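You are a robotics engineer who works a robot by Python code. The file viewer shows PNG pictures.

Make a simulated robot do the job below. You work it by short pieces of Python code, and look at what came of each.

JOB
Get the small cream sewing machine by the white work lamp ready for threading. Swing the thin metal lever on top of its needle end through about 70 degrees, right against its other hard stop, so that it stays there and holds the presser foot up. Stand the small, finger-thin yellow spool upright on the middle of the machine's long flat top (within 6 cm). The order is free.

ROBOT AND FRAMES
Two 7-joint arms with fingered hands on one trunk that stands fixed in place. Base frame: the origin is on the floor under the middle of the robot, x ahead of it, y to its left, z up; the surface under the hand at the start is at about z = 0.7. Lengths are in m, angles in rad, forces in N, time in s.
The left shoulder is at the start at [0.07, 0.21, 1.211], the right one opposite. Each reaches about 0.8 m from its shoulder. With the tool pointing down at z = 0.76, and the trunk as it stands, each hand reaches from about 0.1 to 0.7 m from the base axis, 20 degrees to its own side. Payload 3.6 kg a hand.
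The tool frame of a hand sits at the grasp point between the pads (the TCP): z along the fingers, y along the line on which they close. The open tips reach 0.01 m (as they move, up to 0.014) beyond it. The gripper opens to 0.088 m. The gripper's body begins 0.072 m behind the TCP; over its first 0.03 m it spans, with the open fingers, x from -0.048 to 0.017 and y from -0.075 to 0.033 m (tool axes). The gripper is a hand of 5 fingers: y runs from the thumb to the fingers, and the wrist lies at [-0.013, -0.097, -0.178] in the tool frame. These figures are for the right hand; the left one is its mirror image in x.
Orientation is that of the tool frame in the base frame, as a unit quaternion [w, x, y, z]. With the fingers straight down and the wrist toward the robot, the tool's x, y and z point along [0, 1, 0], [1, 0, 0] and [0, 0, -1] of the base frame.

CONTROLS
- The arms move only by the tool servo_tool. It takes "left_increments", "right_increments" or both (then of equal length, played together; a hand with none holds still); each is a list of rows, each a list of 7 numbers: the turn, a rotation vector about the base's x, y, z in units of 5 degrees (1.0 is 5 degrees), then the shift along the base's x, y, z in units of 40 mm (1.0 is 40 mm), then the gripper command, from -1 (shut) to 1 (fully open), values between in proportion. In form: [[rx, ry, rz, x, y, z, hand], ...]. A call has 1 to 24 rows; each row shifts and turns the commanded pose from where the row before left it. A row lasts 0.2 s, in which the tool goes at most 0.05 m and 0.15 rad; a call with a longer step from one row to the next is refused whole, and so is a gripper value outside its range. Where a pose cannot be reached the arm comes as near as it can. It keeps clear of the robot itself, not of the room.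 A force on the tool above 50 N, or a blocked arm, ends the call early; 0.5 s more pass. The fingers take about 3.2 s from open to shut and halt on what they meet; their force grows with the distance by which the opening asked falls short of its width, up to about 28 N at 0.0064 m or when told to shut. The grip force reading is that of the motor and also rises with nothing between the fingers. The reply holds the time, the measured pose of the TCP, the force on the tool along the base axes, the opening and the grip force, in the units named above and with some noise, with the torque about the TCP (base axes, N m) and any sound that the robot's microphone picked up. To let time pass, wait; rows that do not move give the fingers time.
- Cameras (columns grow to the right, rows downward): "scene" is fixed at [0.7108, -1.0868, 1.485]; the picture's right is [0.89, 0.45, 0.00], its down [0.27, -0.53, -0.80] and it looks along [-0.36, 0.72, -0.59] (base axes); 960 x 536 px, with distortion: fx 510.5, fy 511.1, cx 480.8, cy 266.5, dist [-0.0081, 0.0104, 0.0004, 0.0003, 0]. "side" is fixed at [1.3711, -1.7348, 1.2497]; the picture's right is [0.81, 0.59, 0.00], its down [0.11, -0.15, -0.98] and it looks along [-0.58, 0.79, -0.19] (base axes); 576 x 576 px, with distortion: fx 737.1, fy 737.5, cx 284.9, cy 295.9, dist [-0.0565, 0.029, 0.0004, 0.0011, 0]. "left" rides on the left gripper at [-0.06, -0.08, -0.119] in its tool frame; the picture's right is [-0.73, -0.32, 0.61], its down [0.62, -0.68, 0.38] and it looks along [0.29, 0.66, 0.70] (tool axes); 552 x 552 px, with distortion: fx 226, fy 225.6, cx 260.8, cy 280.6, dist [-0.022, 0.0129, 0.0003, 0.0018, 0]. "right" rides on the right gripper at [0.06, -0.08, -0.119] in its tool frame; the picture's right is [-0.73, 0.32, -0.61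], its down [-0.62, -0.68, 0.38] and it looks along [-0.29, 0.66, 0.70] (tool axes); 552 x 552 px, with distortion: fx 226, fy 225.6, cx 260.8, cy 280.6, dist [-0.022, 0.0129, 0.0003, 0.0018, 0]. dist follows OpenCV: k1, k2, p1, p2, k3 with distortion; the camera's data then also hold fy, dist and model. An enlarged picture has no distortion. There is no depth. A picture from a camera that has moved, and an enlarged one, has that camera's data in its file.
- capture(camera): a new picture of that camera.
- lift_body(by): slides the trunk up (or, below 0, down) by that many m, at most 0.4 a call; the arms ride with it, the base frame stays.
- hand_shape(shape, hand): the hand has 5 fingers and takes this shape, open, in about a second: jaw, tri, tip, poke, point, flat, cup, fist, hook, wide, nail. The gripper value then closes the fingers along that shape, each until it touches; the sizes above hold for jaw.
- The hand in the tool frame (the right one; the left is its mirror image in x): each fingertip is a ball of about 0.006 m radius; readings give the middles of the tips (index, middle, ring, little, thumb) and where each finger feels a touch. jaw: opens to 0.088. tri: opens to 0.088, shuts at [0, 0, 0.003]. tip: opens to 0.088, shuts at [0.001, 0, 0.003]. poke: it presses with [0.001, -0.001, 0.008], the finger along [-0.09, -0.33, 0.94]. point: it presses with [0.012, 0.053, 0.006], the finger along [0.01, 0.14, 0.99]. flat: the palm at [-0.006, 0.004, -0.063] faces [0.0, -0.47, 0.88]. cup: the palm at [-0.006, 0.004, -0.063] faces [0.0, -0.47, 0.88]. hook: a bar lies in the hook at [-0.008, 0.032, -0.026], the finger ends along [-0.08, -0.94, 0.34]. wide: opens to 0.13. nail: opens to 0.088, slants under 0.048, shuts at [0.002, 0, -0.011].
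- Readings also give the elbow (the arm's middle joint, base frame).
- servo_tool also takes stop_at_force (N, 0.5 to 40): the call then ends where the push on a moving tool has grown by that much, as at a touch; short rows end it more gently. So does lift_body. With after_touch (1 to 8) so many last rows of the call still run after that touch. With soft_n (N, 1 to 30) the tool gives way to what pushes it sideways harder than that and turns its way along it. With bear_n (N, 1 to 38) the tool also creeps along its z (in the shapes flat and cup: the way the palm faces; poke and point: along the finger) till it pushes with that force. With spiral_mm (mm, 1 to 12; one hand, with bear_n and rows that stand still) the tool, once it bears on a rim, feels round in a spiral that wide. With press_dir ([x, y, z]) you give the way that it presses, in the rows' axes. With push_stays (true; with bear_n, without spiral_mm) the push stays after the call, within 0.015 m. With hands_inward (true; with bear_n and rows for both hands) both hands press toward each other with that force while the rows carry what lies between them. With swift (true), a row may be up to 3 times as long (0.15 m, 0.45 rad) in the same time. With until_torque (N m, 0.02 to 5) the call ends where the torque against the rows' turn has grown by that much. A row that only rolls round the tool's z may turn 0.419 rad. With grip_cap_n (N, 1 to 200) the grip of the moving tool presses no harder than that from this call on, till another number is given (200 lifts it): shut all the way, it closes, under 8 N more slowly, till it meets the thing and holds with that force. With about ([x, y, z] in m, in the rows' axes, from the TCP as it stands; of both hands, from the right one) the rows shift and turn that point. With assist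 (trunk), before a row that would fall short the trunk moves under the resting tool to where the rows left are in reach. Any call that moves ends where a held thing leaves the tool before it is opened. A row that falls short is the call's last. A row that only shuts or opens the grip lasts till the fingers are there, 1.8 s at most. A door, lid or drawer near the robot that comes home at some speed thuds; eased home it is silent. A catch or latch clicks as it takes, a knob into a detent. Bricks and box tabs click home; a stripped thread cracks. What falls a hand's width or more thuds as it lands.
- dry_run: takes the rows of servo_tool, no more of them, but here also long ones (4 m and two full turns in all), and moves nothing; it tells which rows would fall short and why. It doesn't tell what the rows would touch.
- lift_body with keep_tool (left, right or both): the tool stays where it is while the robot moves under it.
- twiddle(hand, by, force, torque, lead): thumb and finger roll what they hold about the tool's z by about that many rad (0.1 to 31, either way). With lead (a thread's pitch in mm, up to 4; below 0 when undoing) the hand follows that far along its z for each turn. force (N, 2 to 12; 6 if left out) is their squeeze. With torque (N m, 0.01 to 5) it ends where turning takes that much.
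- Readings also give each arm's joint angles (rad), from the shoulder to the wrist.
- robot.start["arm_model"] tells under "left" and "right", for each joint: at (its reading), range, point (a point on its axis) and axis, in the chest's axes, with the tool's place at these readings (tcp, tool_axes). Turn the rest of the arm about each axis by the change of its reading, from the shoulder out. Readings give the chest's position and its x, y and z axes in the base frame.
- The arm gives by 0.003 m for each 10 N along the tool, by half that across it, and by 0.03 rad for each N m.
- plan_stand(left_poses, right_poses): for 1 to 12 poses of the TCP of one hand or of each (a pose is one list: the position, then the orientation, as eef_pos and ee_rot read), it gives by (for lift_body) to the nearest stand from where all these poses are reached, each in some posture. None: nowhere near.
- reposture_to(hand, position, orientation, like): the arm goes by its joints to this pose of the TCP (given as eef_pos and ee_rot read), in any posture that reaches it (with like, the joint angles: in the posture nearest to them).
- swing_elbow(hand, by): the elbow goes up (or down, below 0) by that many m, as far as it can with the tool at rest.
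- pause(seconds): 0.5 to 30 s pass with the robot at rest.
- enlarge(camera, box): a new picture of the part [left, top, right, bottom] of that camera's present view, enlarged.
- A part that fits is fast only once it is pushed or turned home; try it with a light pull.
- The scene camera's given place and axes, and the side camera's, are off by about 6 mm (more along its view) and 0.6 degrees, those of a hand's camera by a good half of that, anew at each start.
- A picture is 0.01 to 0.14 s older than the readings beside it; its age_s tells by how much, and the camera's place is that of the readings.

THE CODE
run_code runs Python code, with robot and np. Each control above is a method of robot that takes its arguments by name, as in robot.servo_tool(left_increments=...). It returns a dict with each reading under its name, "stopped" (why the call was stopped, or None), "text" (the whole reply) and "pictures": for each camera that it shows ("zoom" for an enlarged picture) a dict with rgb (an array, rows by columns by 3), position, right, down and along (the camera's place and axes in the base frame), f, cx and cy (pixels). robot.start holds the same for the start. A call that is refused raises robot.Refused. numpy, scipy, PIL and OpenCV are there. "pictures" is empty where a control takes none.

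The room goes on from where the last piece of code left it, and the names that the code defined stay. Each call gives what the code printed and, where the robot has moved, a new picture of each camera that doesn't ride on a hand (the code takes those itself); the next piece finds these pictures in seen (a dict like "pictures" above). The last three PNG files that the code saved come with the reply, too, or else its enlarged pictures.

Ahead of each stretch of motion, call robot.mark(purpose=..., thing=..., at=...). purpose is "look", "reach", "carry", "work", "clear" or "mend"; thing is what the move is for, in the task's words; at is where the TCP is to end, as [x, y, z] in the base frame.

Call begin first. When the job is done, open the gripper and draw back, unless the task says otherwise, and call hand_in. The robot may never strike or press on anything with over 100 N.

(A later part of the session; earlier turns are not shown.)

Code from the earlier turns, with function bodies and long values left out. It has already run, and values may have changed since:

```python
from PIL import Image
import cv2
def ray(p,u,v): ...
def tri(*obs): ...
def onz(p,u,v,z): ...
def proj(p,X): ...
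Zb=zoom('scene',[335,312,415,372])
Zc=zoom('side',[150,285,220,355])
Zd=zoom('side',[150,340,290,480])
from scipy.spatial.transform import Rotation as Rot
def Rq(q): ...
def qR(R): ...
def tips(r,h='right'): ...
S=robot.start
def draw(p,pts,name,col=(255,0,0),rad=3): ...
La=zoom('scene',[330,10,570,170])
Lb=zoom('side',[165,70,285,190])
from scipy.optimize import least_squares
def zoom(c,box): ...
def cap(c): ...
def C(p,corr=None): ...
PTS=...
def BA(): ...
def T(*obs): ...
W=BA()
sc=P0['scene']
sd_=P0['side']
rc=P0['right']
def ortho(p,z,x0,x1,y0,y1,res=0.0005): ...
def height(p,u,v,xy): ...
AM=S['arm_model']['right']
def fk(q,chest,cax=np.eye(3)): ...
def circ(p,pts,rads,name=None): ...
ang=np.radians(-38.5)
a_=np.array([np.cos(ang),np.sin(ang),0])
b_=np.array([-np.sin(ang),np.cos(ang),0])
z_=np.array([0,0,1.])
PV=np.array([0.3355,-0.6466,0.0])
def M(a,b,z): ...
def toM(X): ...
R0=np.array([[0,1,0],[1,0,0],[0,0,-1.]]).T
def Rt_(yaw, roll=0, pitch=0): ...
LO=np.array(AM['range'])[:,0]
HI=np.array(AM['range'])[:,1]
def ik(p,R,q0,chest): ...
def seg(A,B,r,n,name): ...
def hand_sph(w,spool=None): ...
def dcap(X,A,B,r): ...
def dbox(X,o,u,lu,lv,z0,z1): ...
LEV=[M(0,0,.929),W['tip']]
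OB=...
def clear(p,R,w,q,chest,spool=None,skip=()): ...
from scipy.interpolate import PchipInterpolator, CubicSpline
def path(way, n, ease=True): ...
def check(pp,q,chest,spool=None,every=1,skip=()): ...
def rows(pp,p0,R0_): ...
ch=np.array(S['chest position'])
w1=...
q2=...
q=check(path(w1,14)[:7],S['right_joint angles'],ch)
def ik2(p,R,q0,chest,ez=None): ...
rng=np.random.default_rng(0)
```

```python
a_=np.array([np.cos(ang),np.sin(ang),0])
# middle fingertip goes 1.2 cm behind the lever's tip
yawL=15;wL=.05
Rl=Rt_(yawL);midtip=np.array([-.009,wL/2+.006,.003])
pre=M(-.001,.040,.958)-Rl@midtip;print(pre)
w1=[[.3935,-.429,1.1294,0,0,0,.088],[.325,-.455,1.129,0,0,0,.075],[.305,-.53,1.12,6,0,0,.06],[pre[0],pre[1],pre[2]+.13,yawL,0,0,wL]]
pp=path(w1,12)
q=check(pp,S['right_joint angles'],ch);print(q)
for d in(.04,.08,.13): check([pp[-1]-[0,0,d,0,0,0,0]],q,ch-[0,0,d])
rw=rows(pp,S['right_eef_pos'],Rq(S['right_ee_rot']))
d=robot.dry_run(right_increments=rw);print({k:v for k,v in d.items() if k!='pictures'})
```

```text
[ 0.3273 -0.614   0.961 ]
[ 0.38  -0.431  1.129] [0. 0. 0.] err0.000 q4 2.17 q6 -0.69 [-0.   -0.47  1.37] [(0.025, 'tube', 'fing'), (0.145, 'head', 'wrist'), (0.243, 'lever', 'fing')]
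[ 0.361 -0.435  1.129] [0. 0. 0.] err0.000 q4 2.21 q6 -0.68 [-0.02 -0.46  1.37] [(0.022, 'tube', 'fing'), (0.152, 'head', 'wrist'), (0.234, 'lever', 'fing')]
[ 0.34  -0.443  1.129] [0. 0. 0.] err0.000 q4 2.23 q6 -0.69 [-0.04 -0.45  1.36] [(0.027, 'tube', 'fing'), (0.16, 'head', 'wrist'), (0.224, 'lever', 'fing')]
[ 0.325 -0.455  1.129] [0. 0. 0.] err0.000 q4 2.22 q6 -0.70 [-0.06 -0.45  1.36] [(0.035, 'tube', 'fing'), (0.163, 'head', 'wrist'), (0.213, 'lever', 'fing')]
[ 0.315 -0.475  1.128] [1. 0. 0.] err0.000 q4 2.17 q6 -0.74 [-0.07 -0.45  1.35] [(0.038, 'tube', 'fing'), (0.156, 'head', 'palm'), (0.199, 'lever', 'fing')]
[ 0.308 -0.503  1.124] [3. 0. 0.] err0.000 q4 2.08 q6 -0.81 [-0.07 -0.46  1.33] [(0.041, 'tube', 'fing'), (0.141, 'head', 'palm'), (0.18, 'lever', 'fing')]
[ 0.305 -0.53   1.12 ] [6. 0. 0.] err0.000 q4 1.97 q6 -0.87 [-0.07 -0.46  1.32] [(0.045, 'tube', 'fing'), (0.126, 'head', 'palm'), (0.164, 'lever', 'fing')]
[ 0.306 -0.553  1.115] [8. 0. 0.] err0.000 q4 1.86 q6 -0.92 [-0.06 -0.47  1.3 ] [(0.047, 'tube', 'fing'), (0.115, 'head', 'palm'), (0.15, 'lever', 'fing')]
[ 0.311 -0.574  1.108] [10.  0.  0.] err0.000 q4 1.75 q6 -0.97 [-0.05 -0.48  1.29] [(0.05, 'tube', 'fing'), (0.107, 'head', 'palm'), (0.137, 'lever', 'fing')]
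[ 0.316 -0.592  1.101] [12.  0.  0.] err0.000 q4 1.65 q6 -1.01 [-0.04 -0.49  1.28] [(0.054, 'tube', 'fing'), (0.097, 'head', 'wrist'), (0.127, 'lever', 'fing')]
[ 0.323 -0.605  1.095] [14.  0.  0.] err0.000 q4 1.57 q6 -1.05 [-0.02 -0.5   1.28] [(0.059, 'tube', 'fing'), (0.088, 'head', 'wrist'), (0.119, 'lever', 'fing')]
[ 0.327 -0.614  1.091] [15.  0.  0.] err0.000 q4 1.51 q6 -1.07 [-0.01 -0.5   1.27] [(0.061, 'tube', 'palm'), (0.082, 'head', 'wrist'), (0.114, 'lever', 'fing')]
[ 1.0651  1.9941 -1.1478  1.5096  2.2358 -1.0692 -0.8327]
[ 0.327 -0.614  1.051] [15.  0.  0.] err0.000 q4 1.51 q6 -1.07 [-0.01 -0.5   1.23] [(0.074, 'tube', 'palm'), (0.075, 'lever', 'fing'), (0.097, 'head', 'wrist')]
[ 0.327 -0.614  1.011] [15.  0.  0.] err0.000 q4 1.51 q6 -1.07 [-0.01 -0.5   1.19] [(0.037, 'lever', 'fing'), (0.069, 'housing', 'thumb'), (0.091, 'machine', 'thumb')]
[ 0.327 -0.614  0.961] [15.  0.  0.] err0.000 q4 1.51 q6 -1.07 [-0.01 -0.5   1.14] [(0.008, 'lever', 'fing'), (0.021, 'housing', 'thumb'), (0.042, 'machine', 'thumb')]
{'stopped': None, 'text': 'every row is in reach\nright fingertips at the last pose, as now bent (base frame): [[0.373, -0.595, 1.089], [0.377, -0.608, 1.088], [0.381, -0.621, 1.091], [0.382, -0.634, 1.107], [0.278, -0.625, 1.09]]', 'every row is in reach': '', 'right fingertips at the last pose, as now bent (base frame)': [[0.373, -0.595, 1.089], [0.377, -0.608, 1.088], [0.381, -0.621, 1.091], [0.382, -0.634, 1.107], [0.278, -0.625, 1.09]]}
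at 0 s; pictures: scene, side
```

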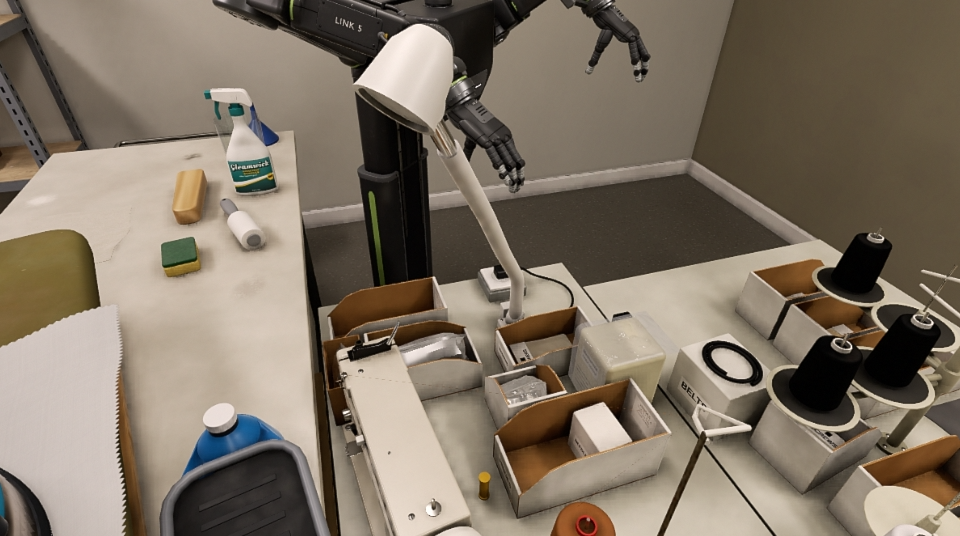

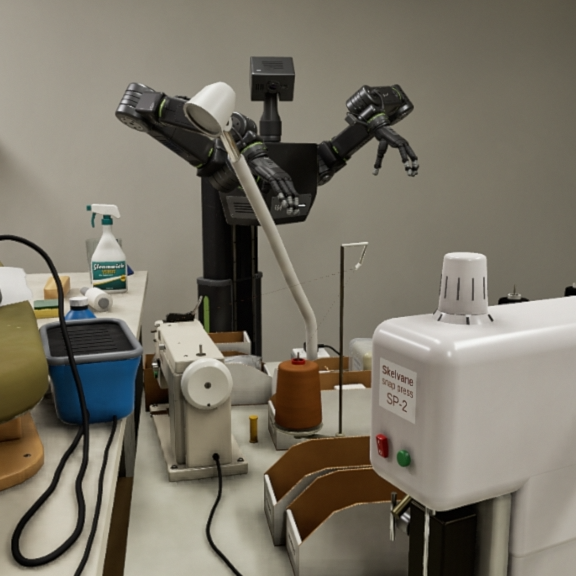

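```python
pre=M(-.003,.040,.958)-Rl@midtip
w1[-1]=[pre[0],pre[1],pre[2]+.13,yawL,0,0,wL]
pp=path(w1,12)
robot.mark(purpose='reach',thing='thin metal lever',at=[float(v) for v in pre])
r=robot.servo_tool(right_increments=rows(pp,S['right_eef_pos'],Rq(S['right_ee_rot'])))
cmd=pp[-1].copy()
def show(r): print('\n'.join(l for l in r['text'].split('\n') if not l.startswith('left_')))
show(r)
h1=cap('right');Image.fromarray(h1['rgb']).resize((1104,1104),Image.LANCZOS).save('a.png')
u,v=proj(C(h1),W['tip'])[0];h1z=zoom('right',[u-55,v-45,u+55,v+65]);draw(C(h1z),[W['tip'],W['screw'],W['ring'],W['knob']],'b.png')
```

```text
clock: 3.7
right_eef_pos: [0.3255, -0.6126, 1.0899]
right_ee_rot: [-0.002, 0.61, 0.792, 0.0]
right_force: [0.3, -0.2, 0.5]
right_torque: [0.01, -0.01, 0.01]
right_gripper_width: 0.0503
right_gripper_force: 0.0
right_shape: jaw
right_fingertips: [[0.0049, 0.0314, 0.0049], [-0.0091, 0.0311, 0.0029], [-0.0224, 0.0322, 0.0004], [-0.0356, 0.0332, -0.0095], [-0.0001, -0.0306, 0.0034]]
right_joint angles: [1.094, 2.009, -1.157, 1.541, 2.215, -1.072, -0.806]
right_elbow: [-0.0199, -0.4981, 1.2662]
right joints allow a turn about the tool's z of: [3.142, -0.524]
trunk travel left (down, up): [-0.747, 0.193]
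chest position: [0.0017, -0.0019, 1.2108]
chest axes: [[1.0, 0.0, -0.0016], [0.0, 1.0, 0.002], [0.0016, -0.002, 1.0]]
at 4 s; pictures: scene, side, a.png, b.png
```

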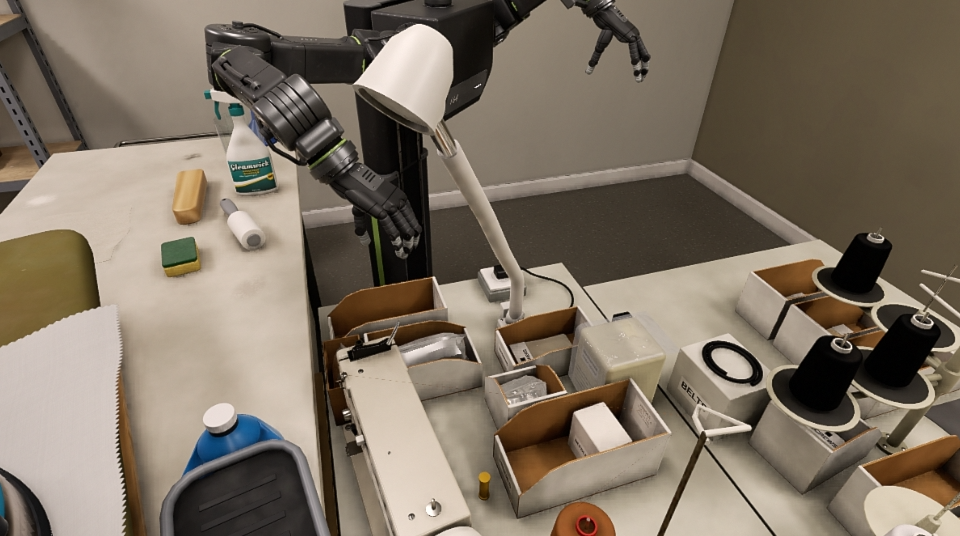

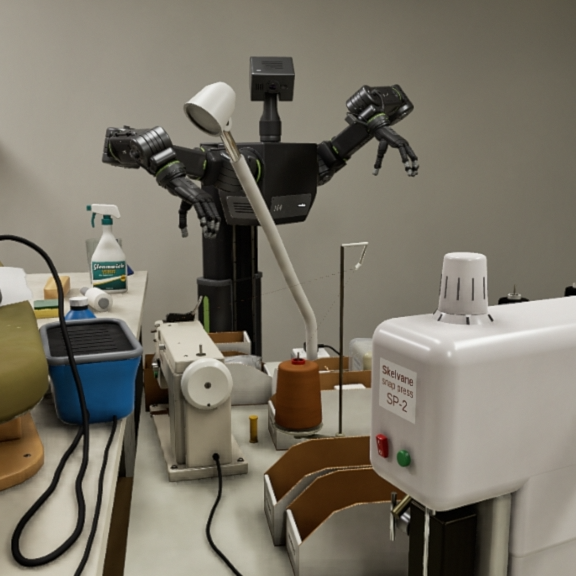

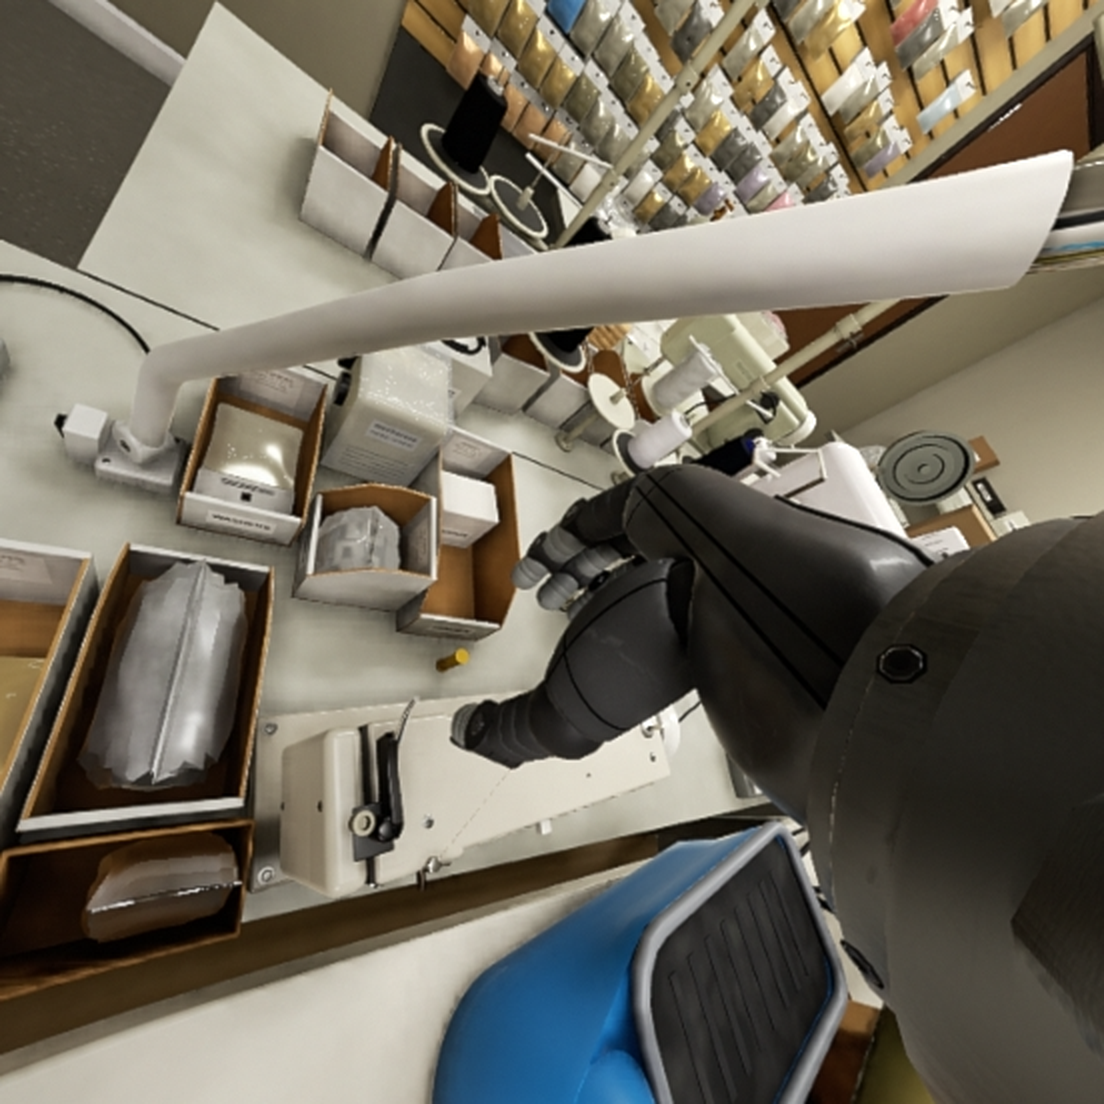

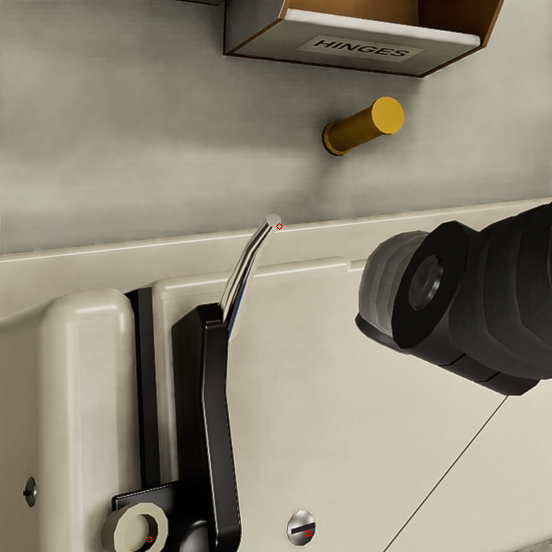

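```python
PTS['tip'].append((h1z,274,220));PTS['screw'].append((h1z,302,528));PTS['ring'].append((h1z,140,531));PTS['spooltop'].append((h1z,388,115))
W=BA()
r=robot.lift_body(by=-0.13);show(r);cmd[2]-=.13
print(toM(tips(r)),toM(W['tip']))
def look3(r,X,name='abc',extra=[]):
    out=[]
    for c,hw,hh,n in(('right',70,70,name[0]),('scene',70,40,name[1]),('side',42,42,name[2])):
        p=cap(c);u,v=proj(C(p),X)[0];H,Wd=p['rgb'].shape[:2]
        u=np.clip(u,hw,Wd-hw);v=np.clip(v,hh,H-hh)
        z=zoom(c,[u-hw,v-hh,u+hw,v+hh]);draw(C(z),list(tips(r))+list(extra),n+'.png');out.append(z)
    return out
V1=look3(r,W['tip'])
```

```text
{'right': array([ 0.002 , -0.002 ,  0.0003, -0.    , -0.0002, -0.0024]), 'scene': array([ 0.0119,  0.0058, -0.0105, -0.    ,  0.0014,  0.0061]), 'side': array([ 0.0012,  0.0008,  0.0061, -0.0034,  0.0008,  0.0065])} 9.438865355972439
tip [ 0.3448 -0.6257  0.9659] [0.001  0.0009 0.001 ] [0.0002, 0.0001, 0.0002, 0.0002]
screw [ 0.321  -0.6968  0.9143] [0.0011 0.001  0.0012] [0.0005, 0.0001, 0.0003, 0.0004]
ring [ 0.2917 -0.6604  0.9281] [0.0011 0.001  0.0012] [0.0005, 0.0004, 0.0006]
knob [ 0.3064 -0.7159  0.918 ] [0.0012 0.0011 0.0012] [0.0003, 0.0002, 0.0001]
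pin [ 0.5254 -0.8268  0.9323] [0.0012 0.0012 0.0012] [0.0004, 0.0001, 0.0003]
screw2 [ 0.5078 -0.8462  0.9138] [0.0012 0.0012 0.0013] [0.0001, 0.0001, 0.0001]
screw3 [ 0.438  -0.7905  0.9139] [0.0012 0.0012 0.0012] [0.0001, 0.0001, 0.0001]
spooltop [ 0.5173 -0.6752  0.7548] [0.0014 0.0012 0.0014] [0.0002, 0.0002, 0.0002]
spoolbot [ 0.5174 -0.6758  0.7043] [0.0016 0.0015 0.0016] [0.0, 0.0]
bolt [ 0.587  -0.8004  0.7293] [0.0016 0.0016 0.0016] [0.0004, 0.0004]
clock: 5.8
right_eef_pos: [0.3264, -0.6114, 0.9619]
right_ee_rot: [-0.002, 0.61, 0.792, 0.0]
right_force: [0.0, -0.1, 0.3]
right_torque: [0.0, 0.01, 0.0]
right_gripper_width: 0.0503
right_gripper_force: 0.1
right_shape: jaw
right_fingertips: [[0.0049, 0.0314, 0.0049], [-0.0091, 0.0311, 0.0029], [-0.0224, 0.0322, 0.0004], [-0.0356, 0.0332, -0.0095], [-0.0001, -0.0306, 0.0034]]
right_joint angles: [1.072, 2.016, -1.145, 1.541, 2.231, -1.066, -0.813]
right_elbow: [-0.0174, -0.4986, 1.1415]
trunk travel left (down, up): [-0.617, 0.323]
chest position: [0.0024, -0.0023, 1.0794]
chest axes: [[1.0, 0.0, -0.0017], [0.0, 1.0, 0.0021], [0.0017, -0.0021, 1.0]]
[[-0.0142  0.05    0.9569]
 [-0.0032  0.0414  0.9589]
 [ 0.0082  0.0343  0.9614]
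 [ 0.0194  0.0272  0.9712]
 [-0.0473 -0.0027  0.9586]] [-0.0057  0.0221  0.9659]
at 6 s; pictures: scene, side, a.png, b.png, c.png
```

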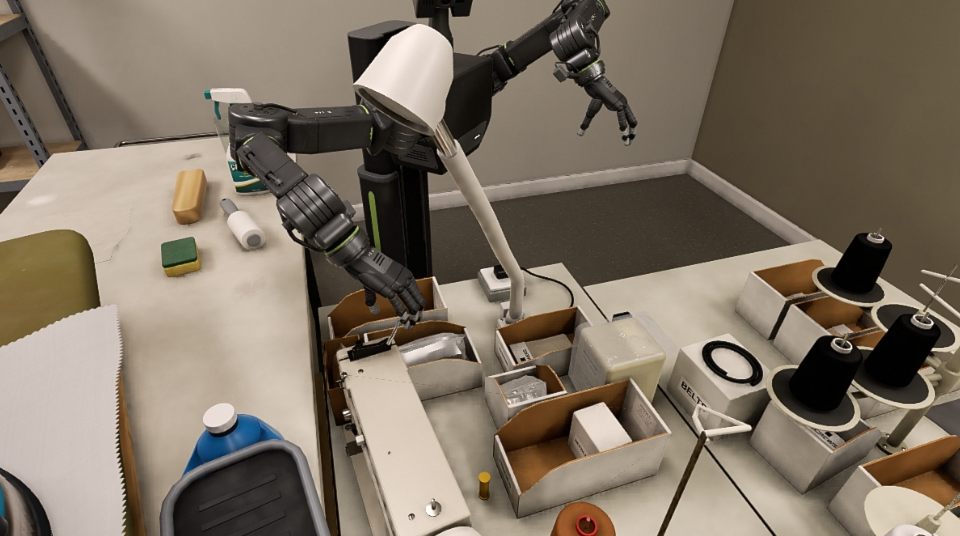

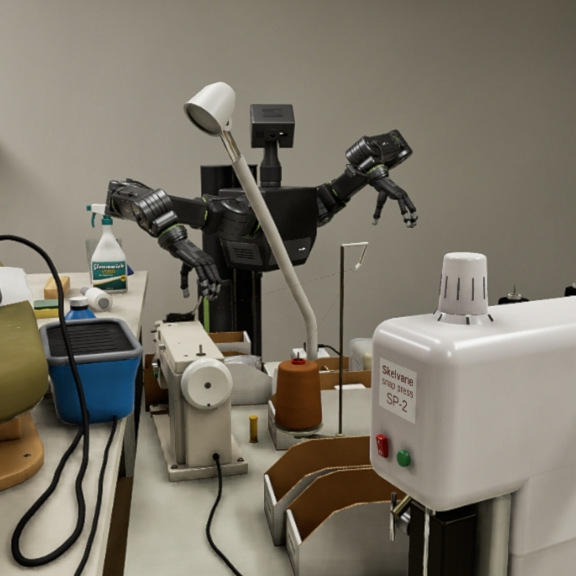

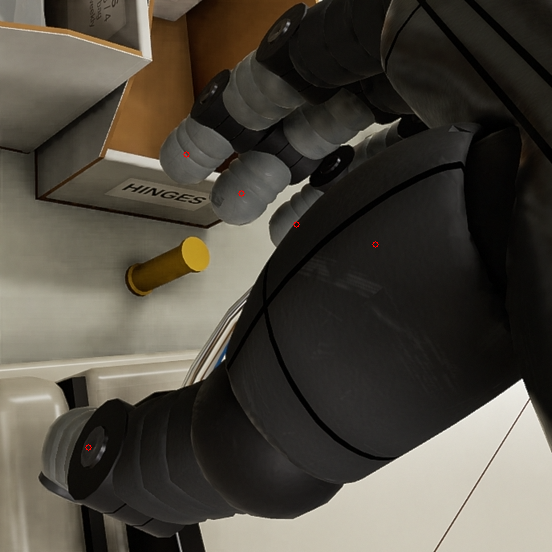

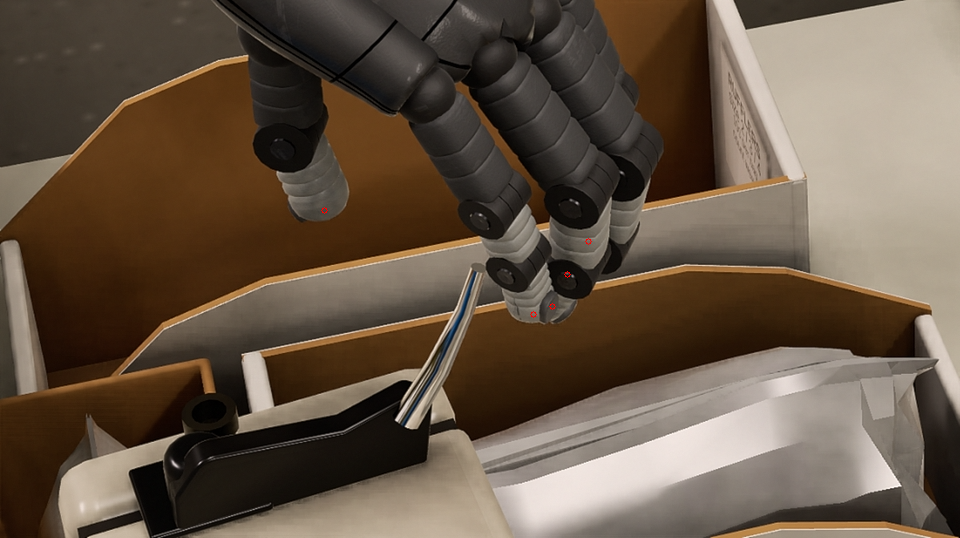

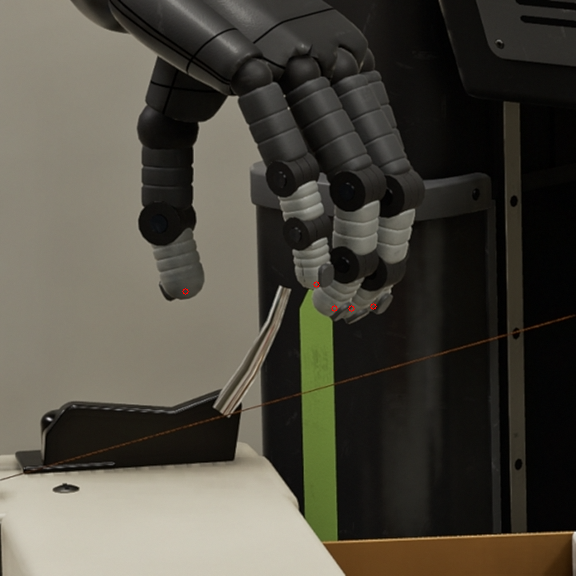

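```python
F0=zoom('side',[135,360,205,430])
steps=[.003]*3+[.0015]*4+[.003]*8+[.002]*7
pp=[];x=cmd.copy()
for i,s in enumerate(steps):
    x=x.copy();x[:3]+=-b_*s+(-a_*.0006 if i<3 else 0);pp.append(x)
robot.mark(purpose='work',thing='thin metal lever',at=[float(v) for v in pp[-1][:3]])
r=robot.servo_tool(right_increments=rows(pp,cmd[:3],Rt_(*cmd[3:6])),stop_at_force=4);show(r)
print(toM(tips(r)))
V2=look3(r,M(0,0,.955))
```

```text
clock: 10.6
right_eef_pos: [0.2912, -0.6516, 0.9612]
right_ee_rot: [-0.002, 0.61, 0.792, 0.0]
right_force: [-0.3, 0.0, 0.9]
right_torque: [0.01, 0.03, 0.02]
right_gripper_width: 0.0504
right_gripper_force: 0.0
right_shape: jaw
right_fingertips: [[0.0049, 0.0314, 0.0049], [-0.0084, 0.0312, 0.0036], [-0.0224, 0.0322, 0.0004], [-0.0356, 0.0332, -0.0095], [0.0005, -0.0319, 0.0033]]
right_joint angles: [1.121, 2.023, -1.206, 1.386, 2.286, -1.161, -0.974]
right_elbow: [-0.024, -0.4965, 1.1385]
right joints allow a turn about the tool's z of: [3.142, -0.349]
trunk travel left (down, up): [-0.617, 0.323]
chest position: [0.0022, -0.0023, 1.0796]
chest axes: [[1.0, 0.0, -0.0016], [0.0, 1.0, 0.0021], [0.0016, -0.0021, 1.0]]
heard: click
[[-0.0167 -0.0034  0.9562]
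 [-0.0062 -0.0115  0.9575]
 [ 0.0056 -0.0191  0.9607]
 [ 0.0169 -0.0262  0.9705]
 [-0.051  -0.0568  0.958 ]]
at 11 s; pictures: scene, side, a.png, b.png, c.png
```

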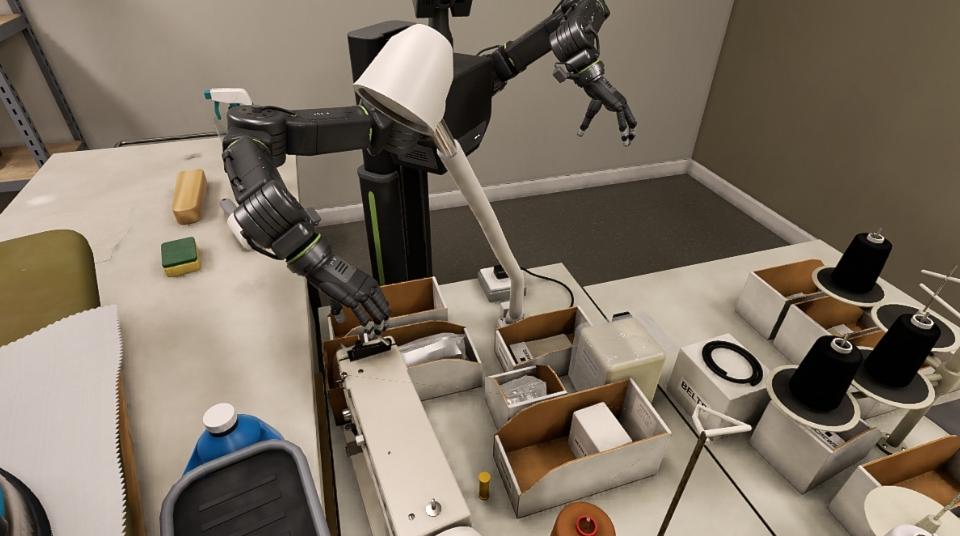

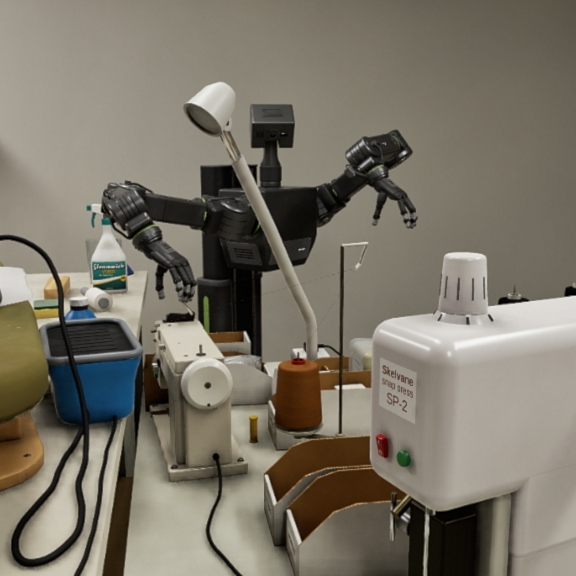

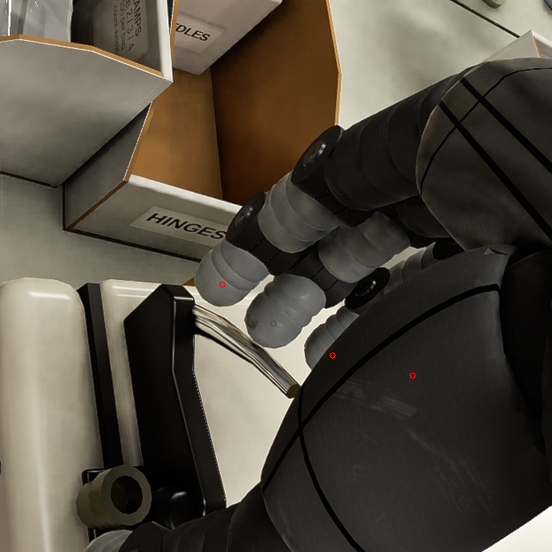

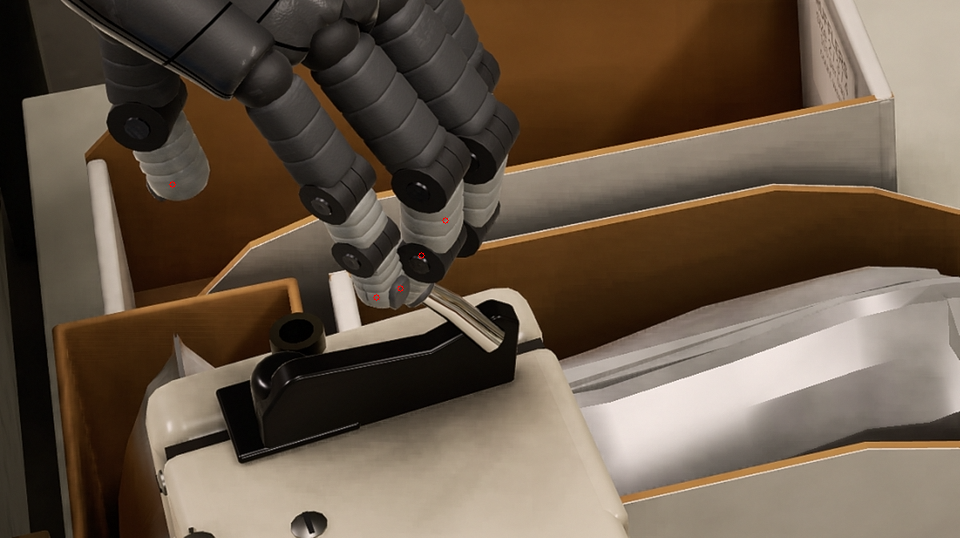

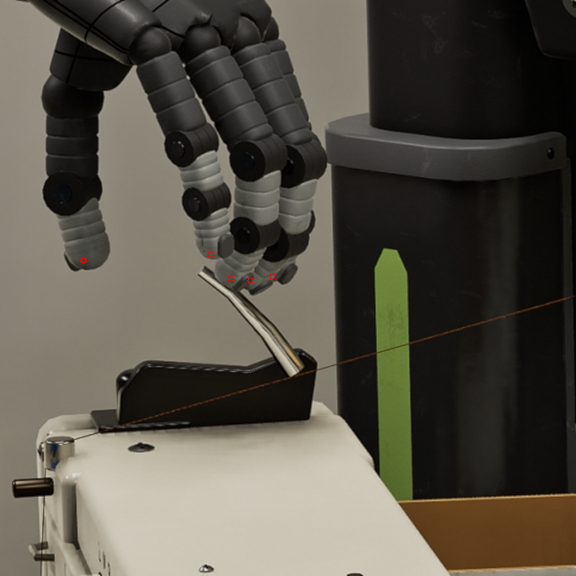

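```python
cmd=pp[-1].copy()
t2,e=T((V2[0],294,391),(V2[2],203,271));print(toM(t2),e)
b2,e=T((V2[1],496,343),(V2[2],297,372));print(toM(b2),e)
b1,e=T((Zb,598,287),(Zc,348,241));print(toM(b1))
d1=toM(W['tip'])-toM(b1);d2=toM(t2)-toM(b2)
print(d1,d2,np.degrees(np.arctan2(d1[1],d1[2])),np.degrees(np.arctan2(d2[1],d2[2])))
print('ring',T((V2[0],127,494),(V2[1],296,329)),W['ring'])
F1=zoom('side',[135,360,205,430]);Zc2=zoom('side',[150,285,220,355])
Image.fromarray(np.hstack([F0['rgb'],F1['rgb']])).save('a.png');Image.fromarray(np.hstack([Zc['rgb'],Zc2['rgb']])).save('b.png')
```

```text
[-0.0071 -0.0259  0.9606] [0.0006, 0.0006]
[-0.002   0.0014  0.9292] [0.0001, 0.0001]
[-0.002   0.0013  0.9293]
[-0.0037  0.0208  0.0366] [-0.0051 -0.0273  0.0314] 29.611963744945463 -41.03719669366173
ring (array([ 0.2907, -0.6601,  0.9273]), [0.0, 0.0]) [ 0.2917 -0.6604  0.9281]
at 11 s; pictures: a.png, b.png
```

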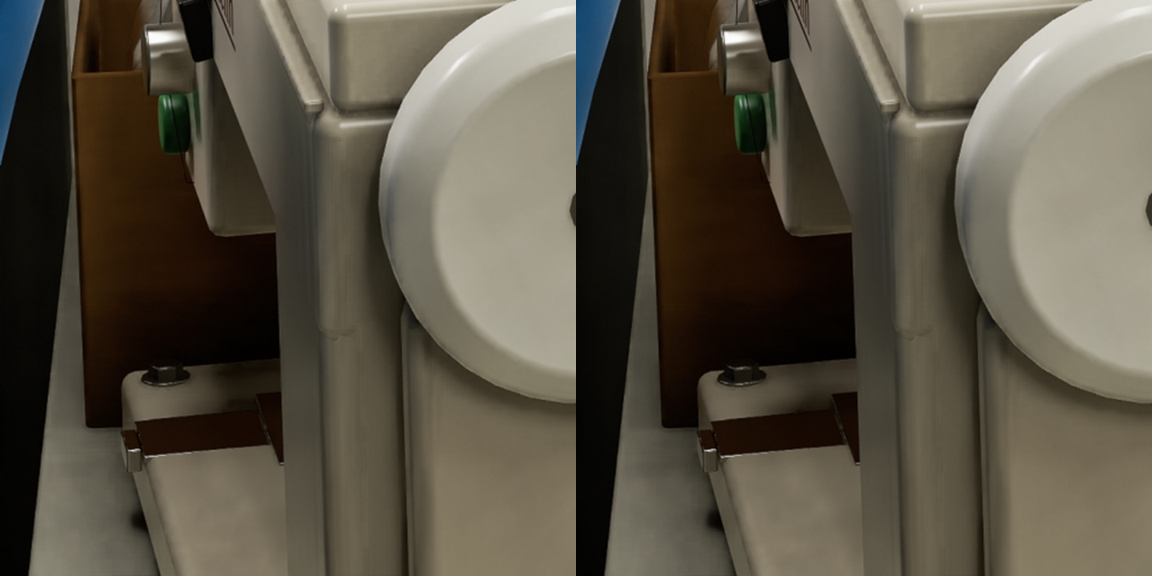

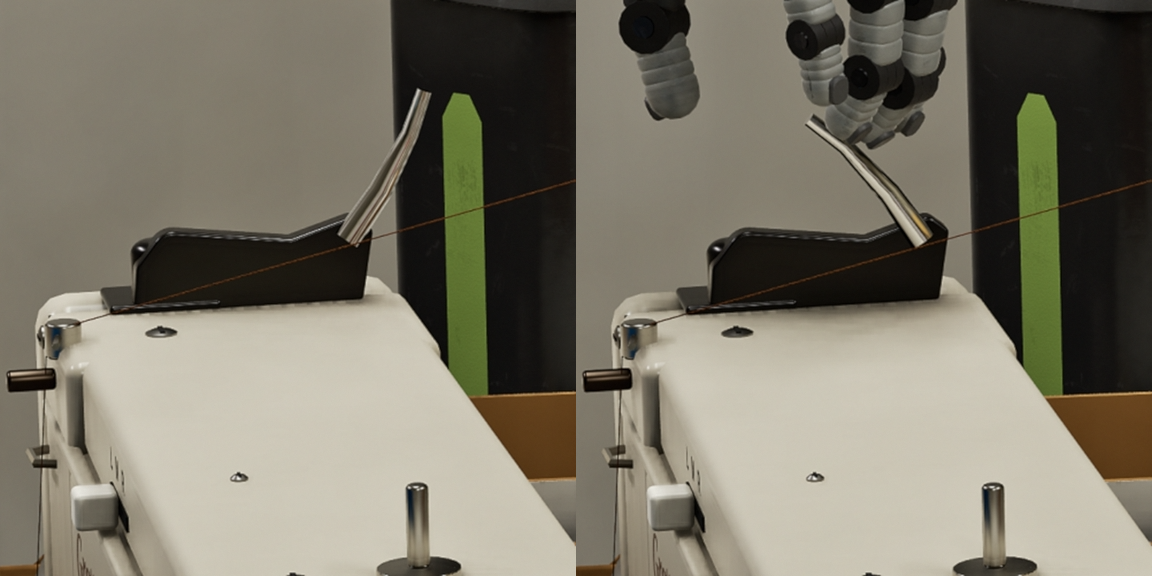

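```python
n_=-b_*np.cos(np.radians(35))-z_*np.sin(np.radians(35))
pp=[np.concatenate([cmd[:3]+n_*.0007*(i+1),cmd[3:]]) for i in range(9)]
robot.mark(purpose='work',thing='thin metal lever',at=[float(v) for v in pp[4][:3]])
r=robot.servo_tool(right_increments=rows(pp,cmd[:3],Rt_(*cmd[3:6])),stop_at_force=2.5);show(r)
print(toM(tips(r)))
Zc3=zoom('side',[150,285,220,355]);Image.fromarray(np.hstack([Zc2['rgb'],Zc3['rgb']])).save('b.png')
h2=cap('right');Image.fromarray(h2['rgb']).resize((1104,1104),Image.LANCZOS).save('a.png')
```

```text
clock: 12.4
right_eef_pos: [0.2904, -0.6533, 0.9591]
right_ee_rot: [-0.001, 0.61, 0.793, 0.0]
right_force: [1.9, 1.5, 0.2]
right_torque: [-0.01, -0.04, -0.01]
right_gripper_width: 0.0508
right_gripper_force: 0.1
right_shape: jaw
right_fingertips: [[0.0049, 0.0314, 0.0049], [-0.0092, 0.032, 0.0028], [-0.0224, 0.0322, 0.0004], [-0.0356, 0.0332, -0.0095], [0.0005, -0.0319, 0.0033]]
right_touch: [-, [-0.0109, 0.0302, 0.0082], -, -, -]
right_joint angles: [1.124, 2.023, -1.215, 1.381, 2.29, -1.161, -0.983]
right_elbow: [-0.0254, -0.4971, 1.1395]
right joints allow a turn about the tool's z of: [3.316, -0.349]
trunk travel left (down, up): [-0.617, 0.323]
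chest position: [0.0025, -0.0021, 1.0796]
chest axes: [[1.0, 0.0, -0.0019], [0.0, 1.0, 0.0019], [0.0019, -0.0019, 1.0]]
stopped in row 7 (right hand): the force on the tool changed by as much as was asked; the commanded pose now lies on the row's line, as far along as the tool got
[[-0.0163 -0.0052  0.9542]
 [-0.0047 -0.0131  0.9562]
 [ 0.0061 -0.0208  0.9586]
 [ 0.0173 -0.0279  0.9685]
 [-0.0506 -0.0586  0.9558]]
at 12 s; pictures: scene, side, b.png, a.png
```

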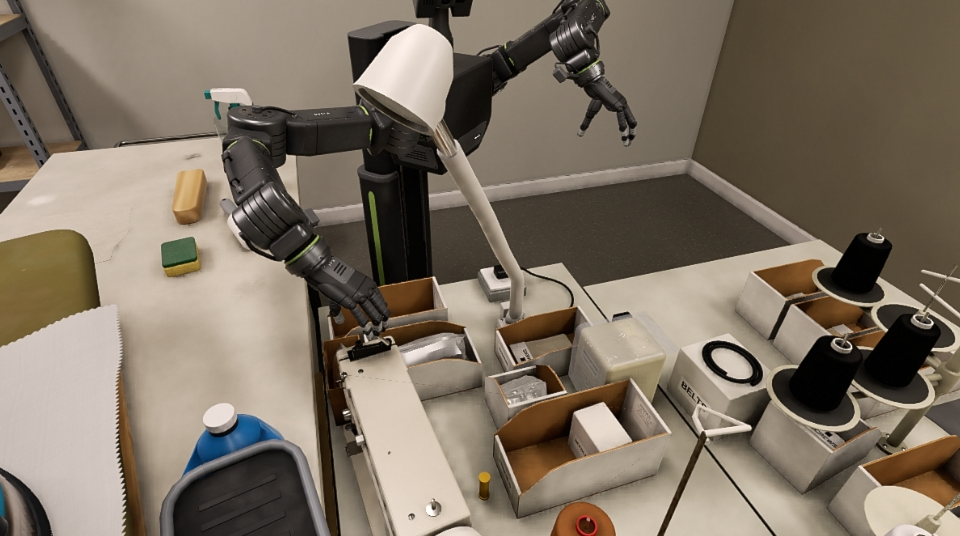

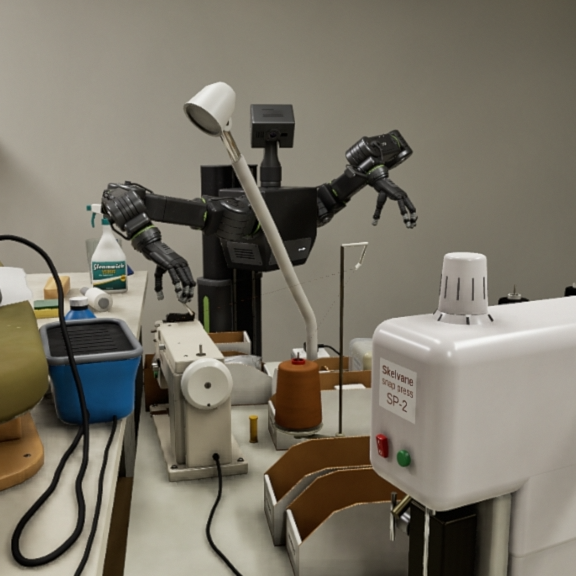

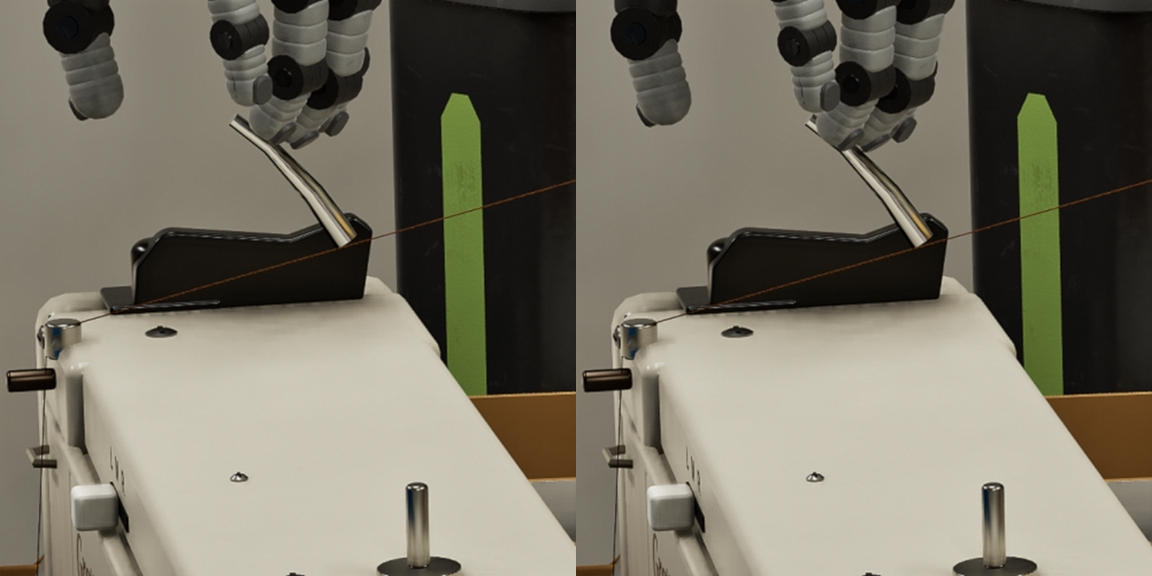

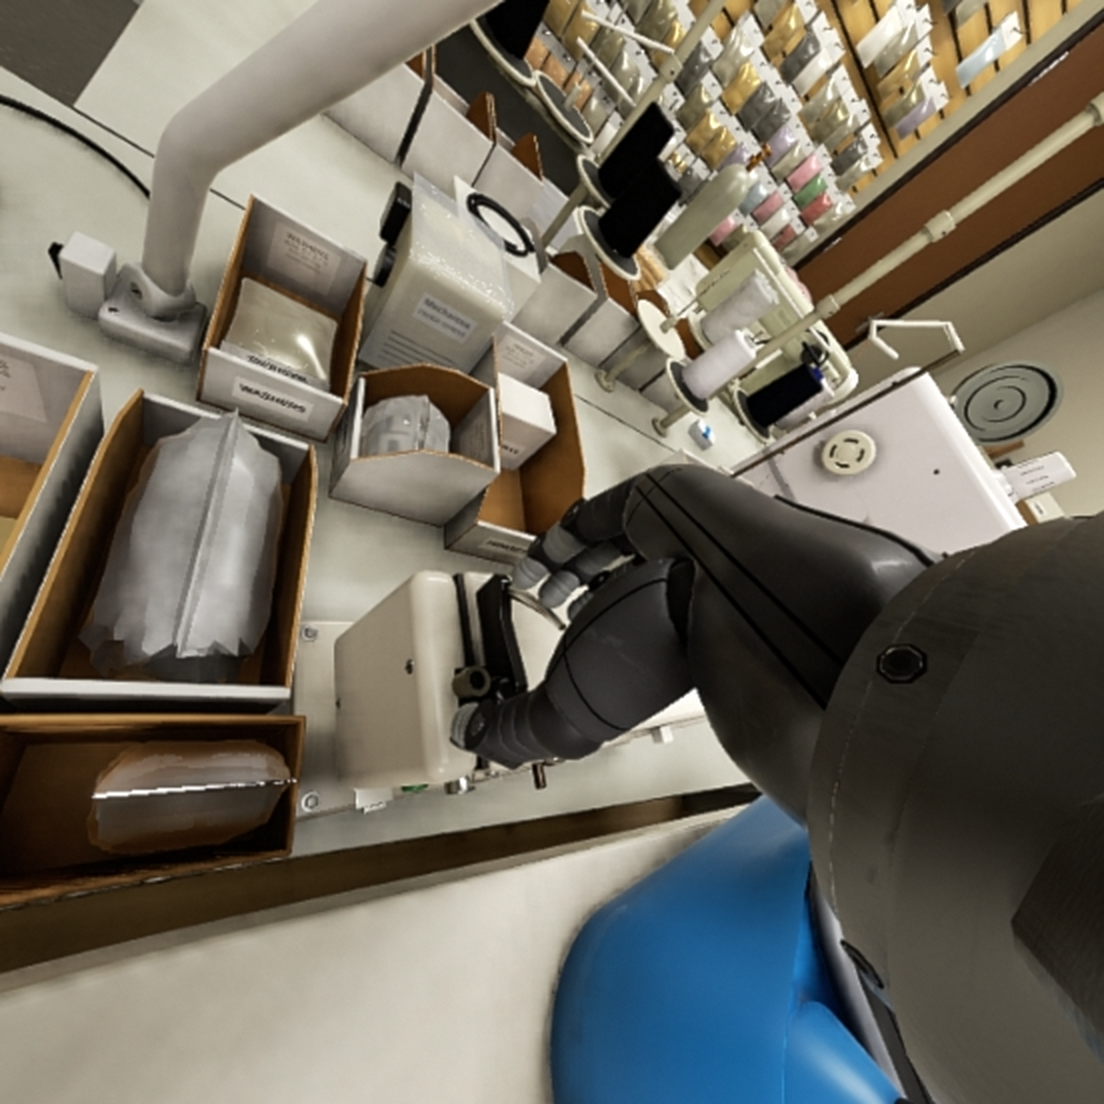

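```python
LEV[0]=b2;LEV[1]=t2
cmd=np.concatenate([r['right_eef_pos'],[15,0,0,.05]])
print('bend',T((h2,96,75),(h1,82,184),(rc,98,318),(sc,516,274),(sd_,311,320)))
print('collar',T((La,472,470),(Lb,343,425)))
print('eye',T((sc,697,410),(sd_,357,268),(h2,447,178)))
def overlay(p,name,s=2):
    im=cv2.resize(p['rgb'],None,fx=s,fy=s,interpolation=cv2.INTER_CUBIC);q=C(p)
    def line(A,B,col):
        X=np.linspace(A,B,30);ok=(X-q['position'])@q['along']>.03
        uv=(proj(q,X)+.5)*s
        for i in range(29):
            if ok[i] and ok[i+1] and np.abs(uv[i:i+2]).max()<4000: cv2.line(im,tuple(int(v) for v in uv[i]),tuple(int(v) for v in uv[i+1]),col,1)
    def box(o,u,lu,lv,z0,z1):
        u=np.array([u[0],u[1],0.]);u/=np.linalg.norm(u);v=np.cross(z_,u);c=[np.array([o[0],o[1],0])+u*lu[i]+v*lv[j] for i,j in((0,0),(1,0),(1,1),(0,1))]
        for i in range(4): line(c[i]+z1*z_,c[(i+1)%4]+z1*z_,(0,200,0));line(c[i]+z0*z_,c[i]+z1*z_,(0,200,0))
    line([.411,-.322,.864],[.426,-.635,1.29],(255,0,0));line(W['knob'],[.757,-.692,1.068],(0,0,255))
    box(PV,a_,(-.028,.287),(-.073,.015),.70,.912);box(PV,a_,(-.03,.32),(-.09,.05),.70,.725)
    box([.582,-.688],[.707,.707],(0,.25),(0,.116),.70,.766);box([.431,-.498],[.707,.707],(0,.12),(-.1,0),.70,.79);box([.413,-.474],[.707,.707],(-.22,0),(0,.11),.70,.81)
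    Image.fromarray(im).save(name)
overlay(h1,'a.png');overlay(sc,'b.png',1.5)
```

```text
bend (array([ 0.4099, -0.3246,  0.8698]), [0.0024, 0.0034, 0.0014, 0.0066, 0.0039])
collar (array([ 0.4252, -0.6034,  1.245 ]), [0.0005, 0.0005])
eye (array([ 0.7582, -0.7132,  1.0758]), [0.0132, 0.009, 0.0125])
at 12 s; pictures: a.png, b.png
```

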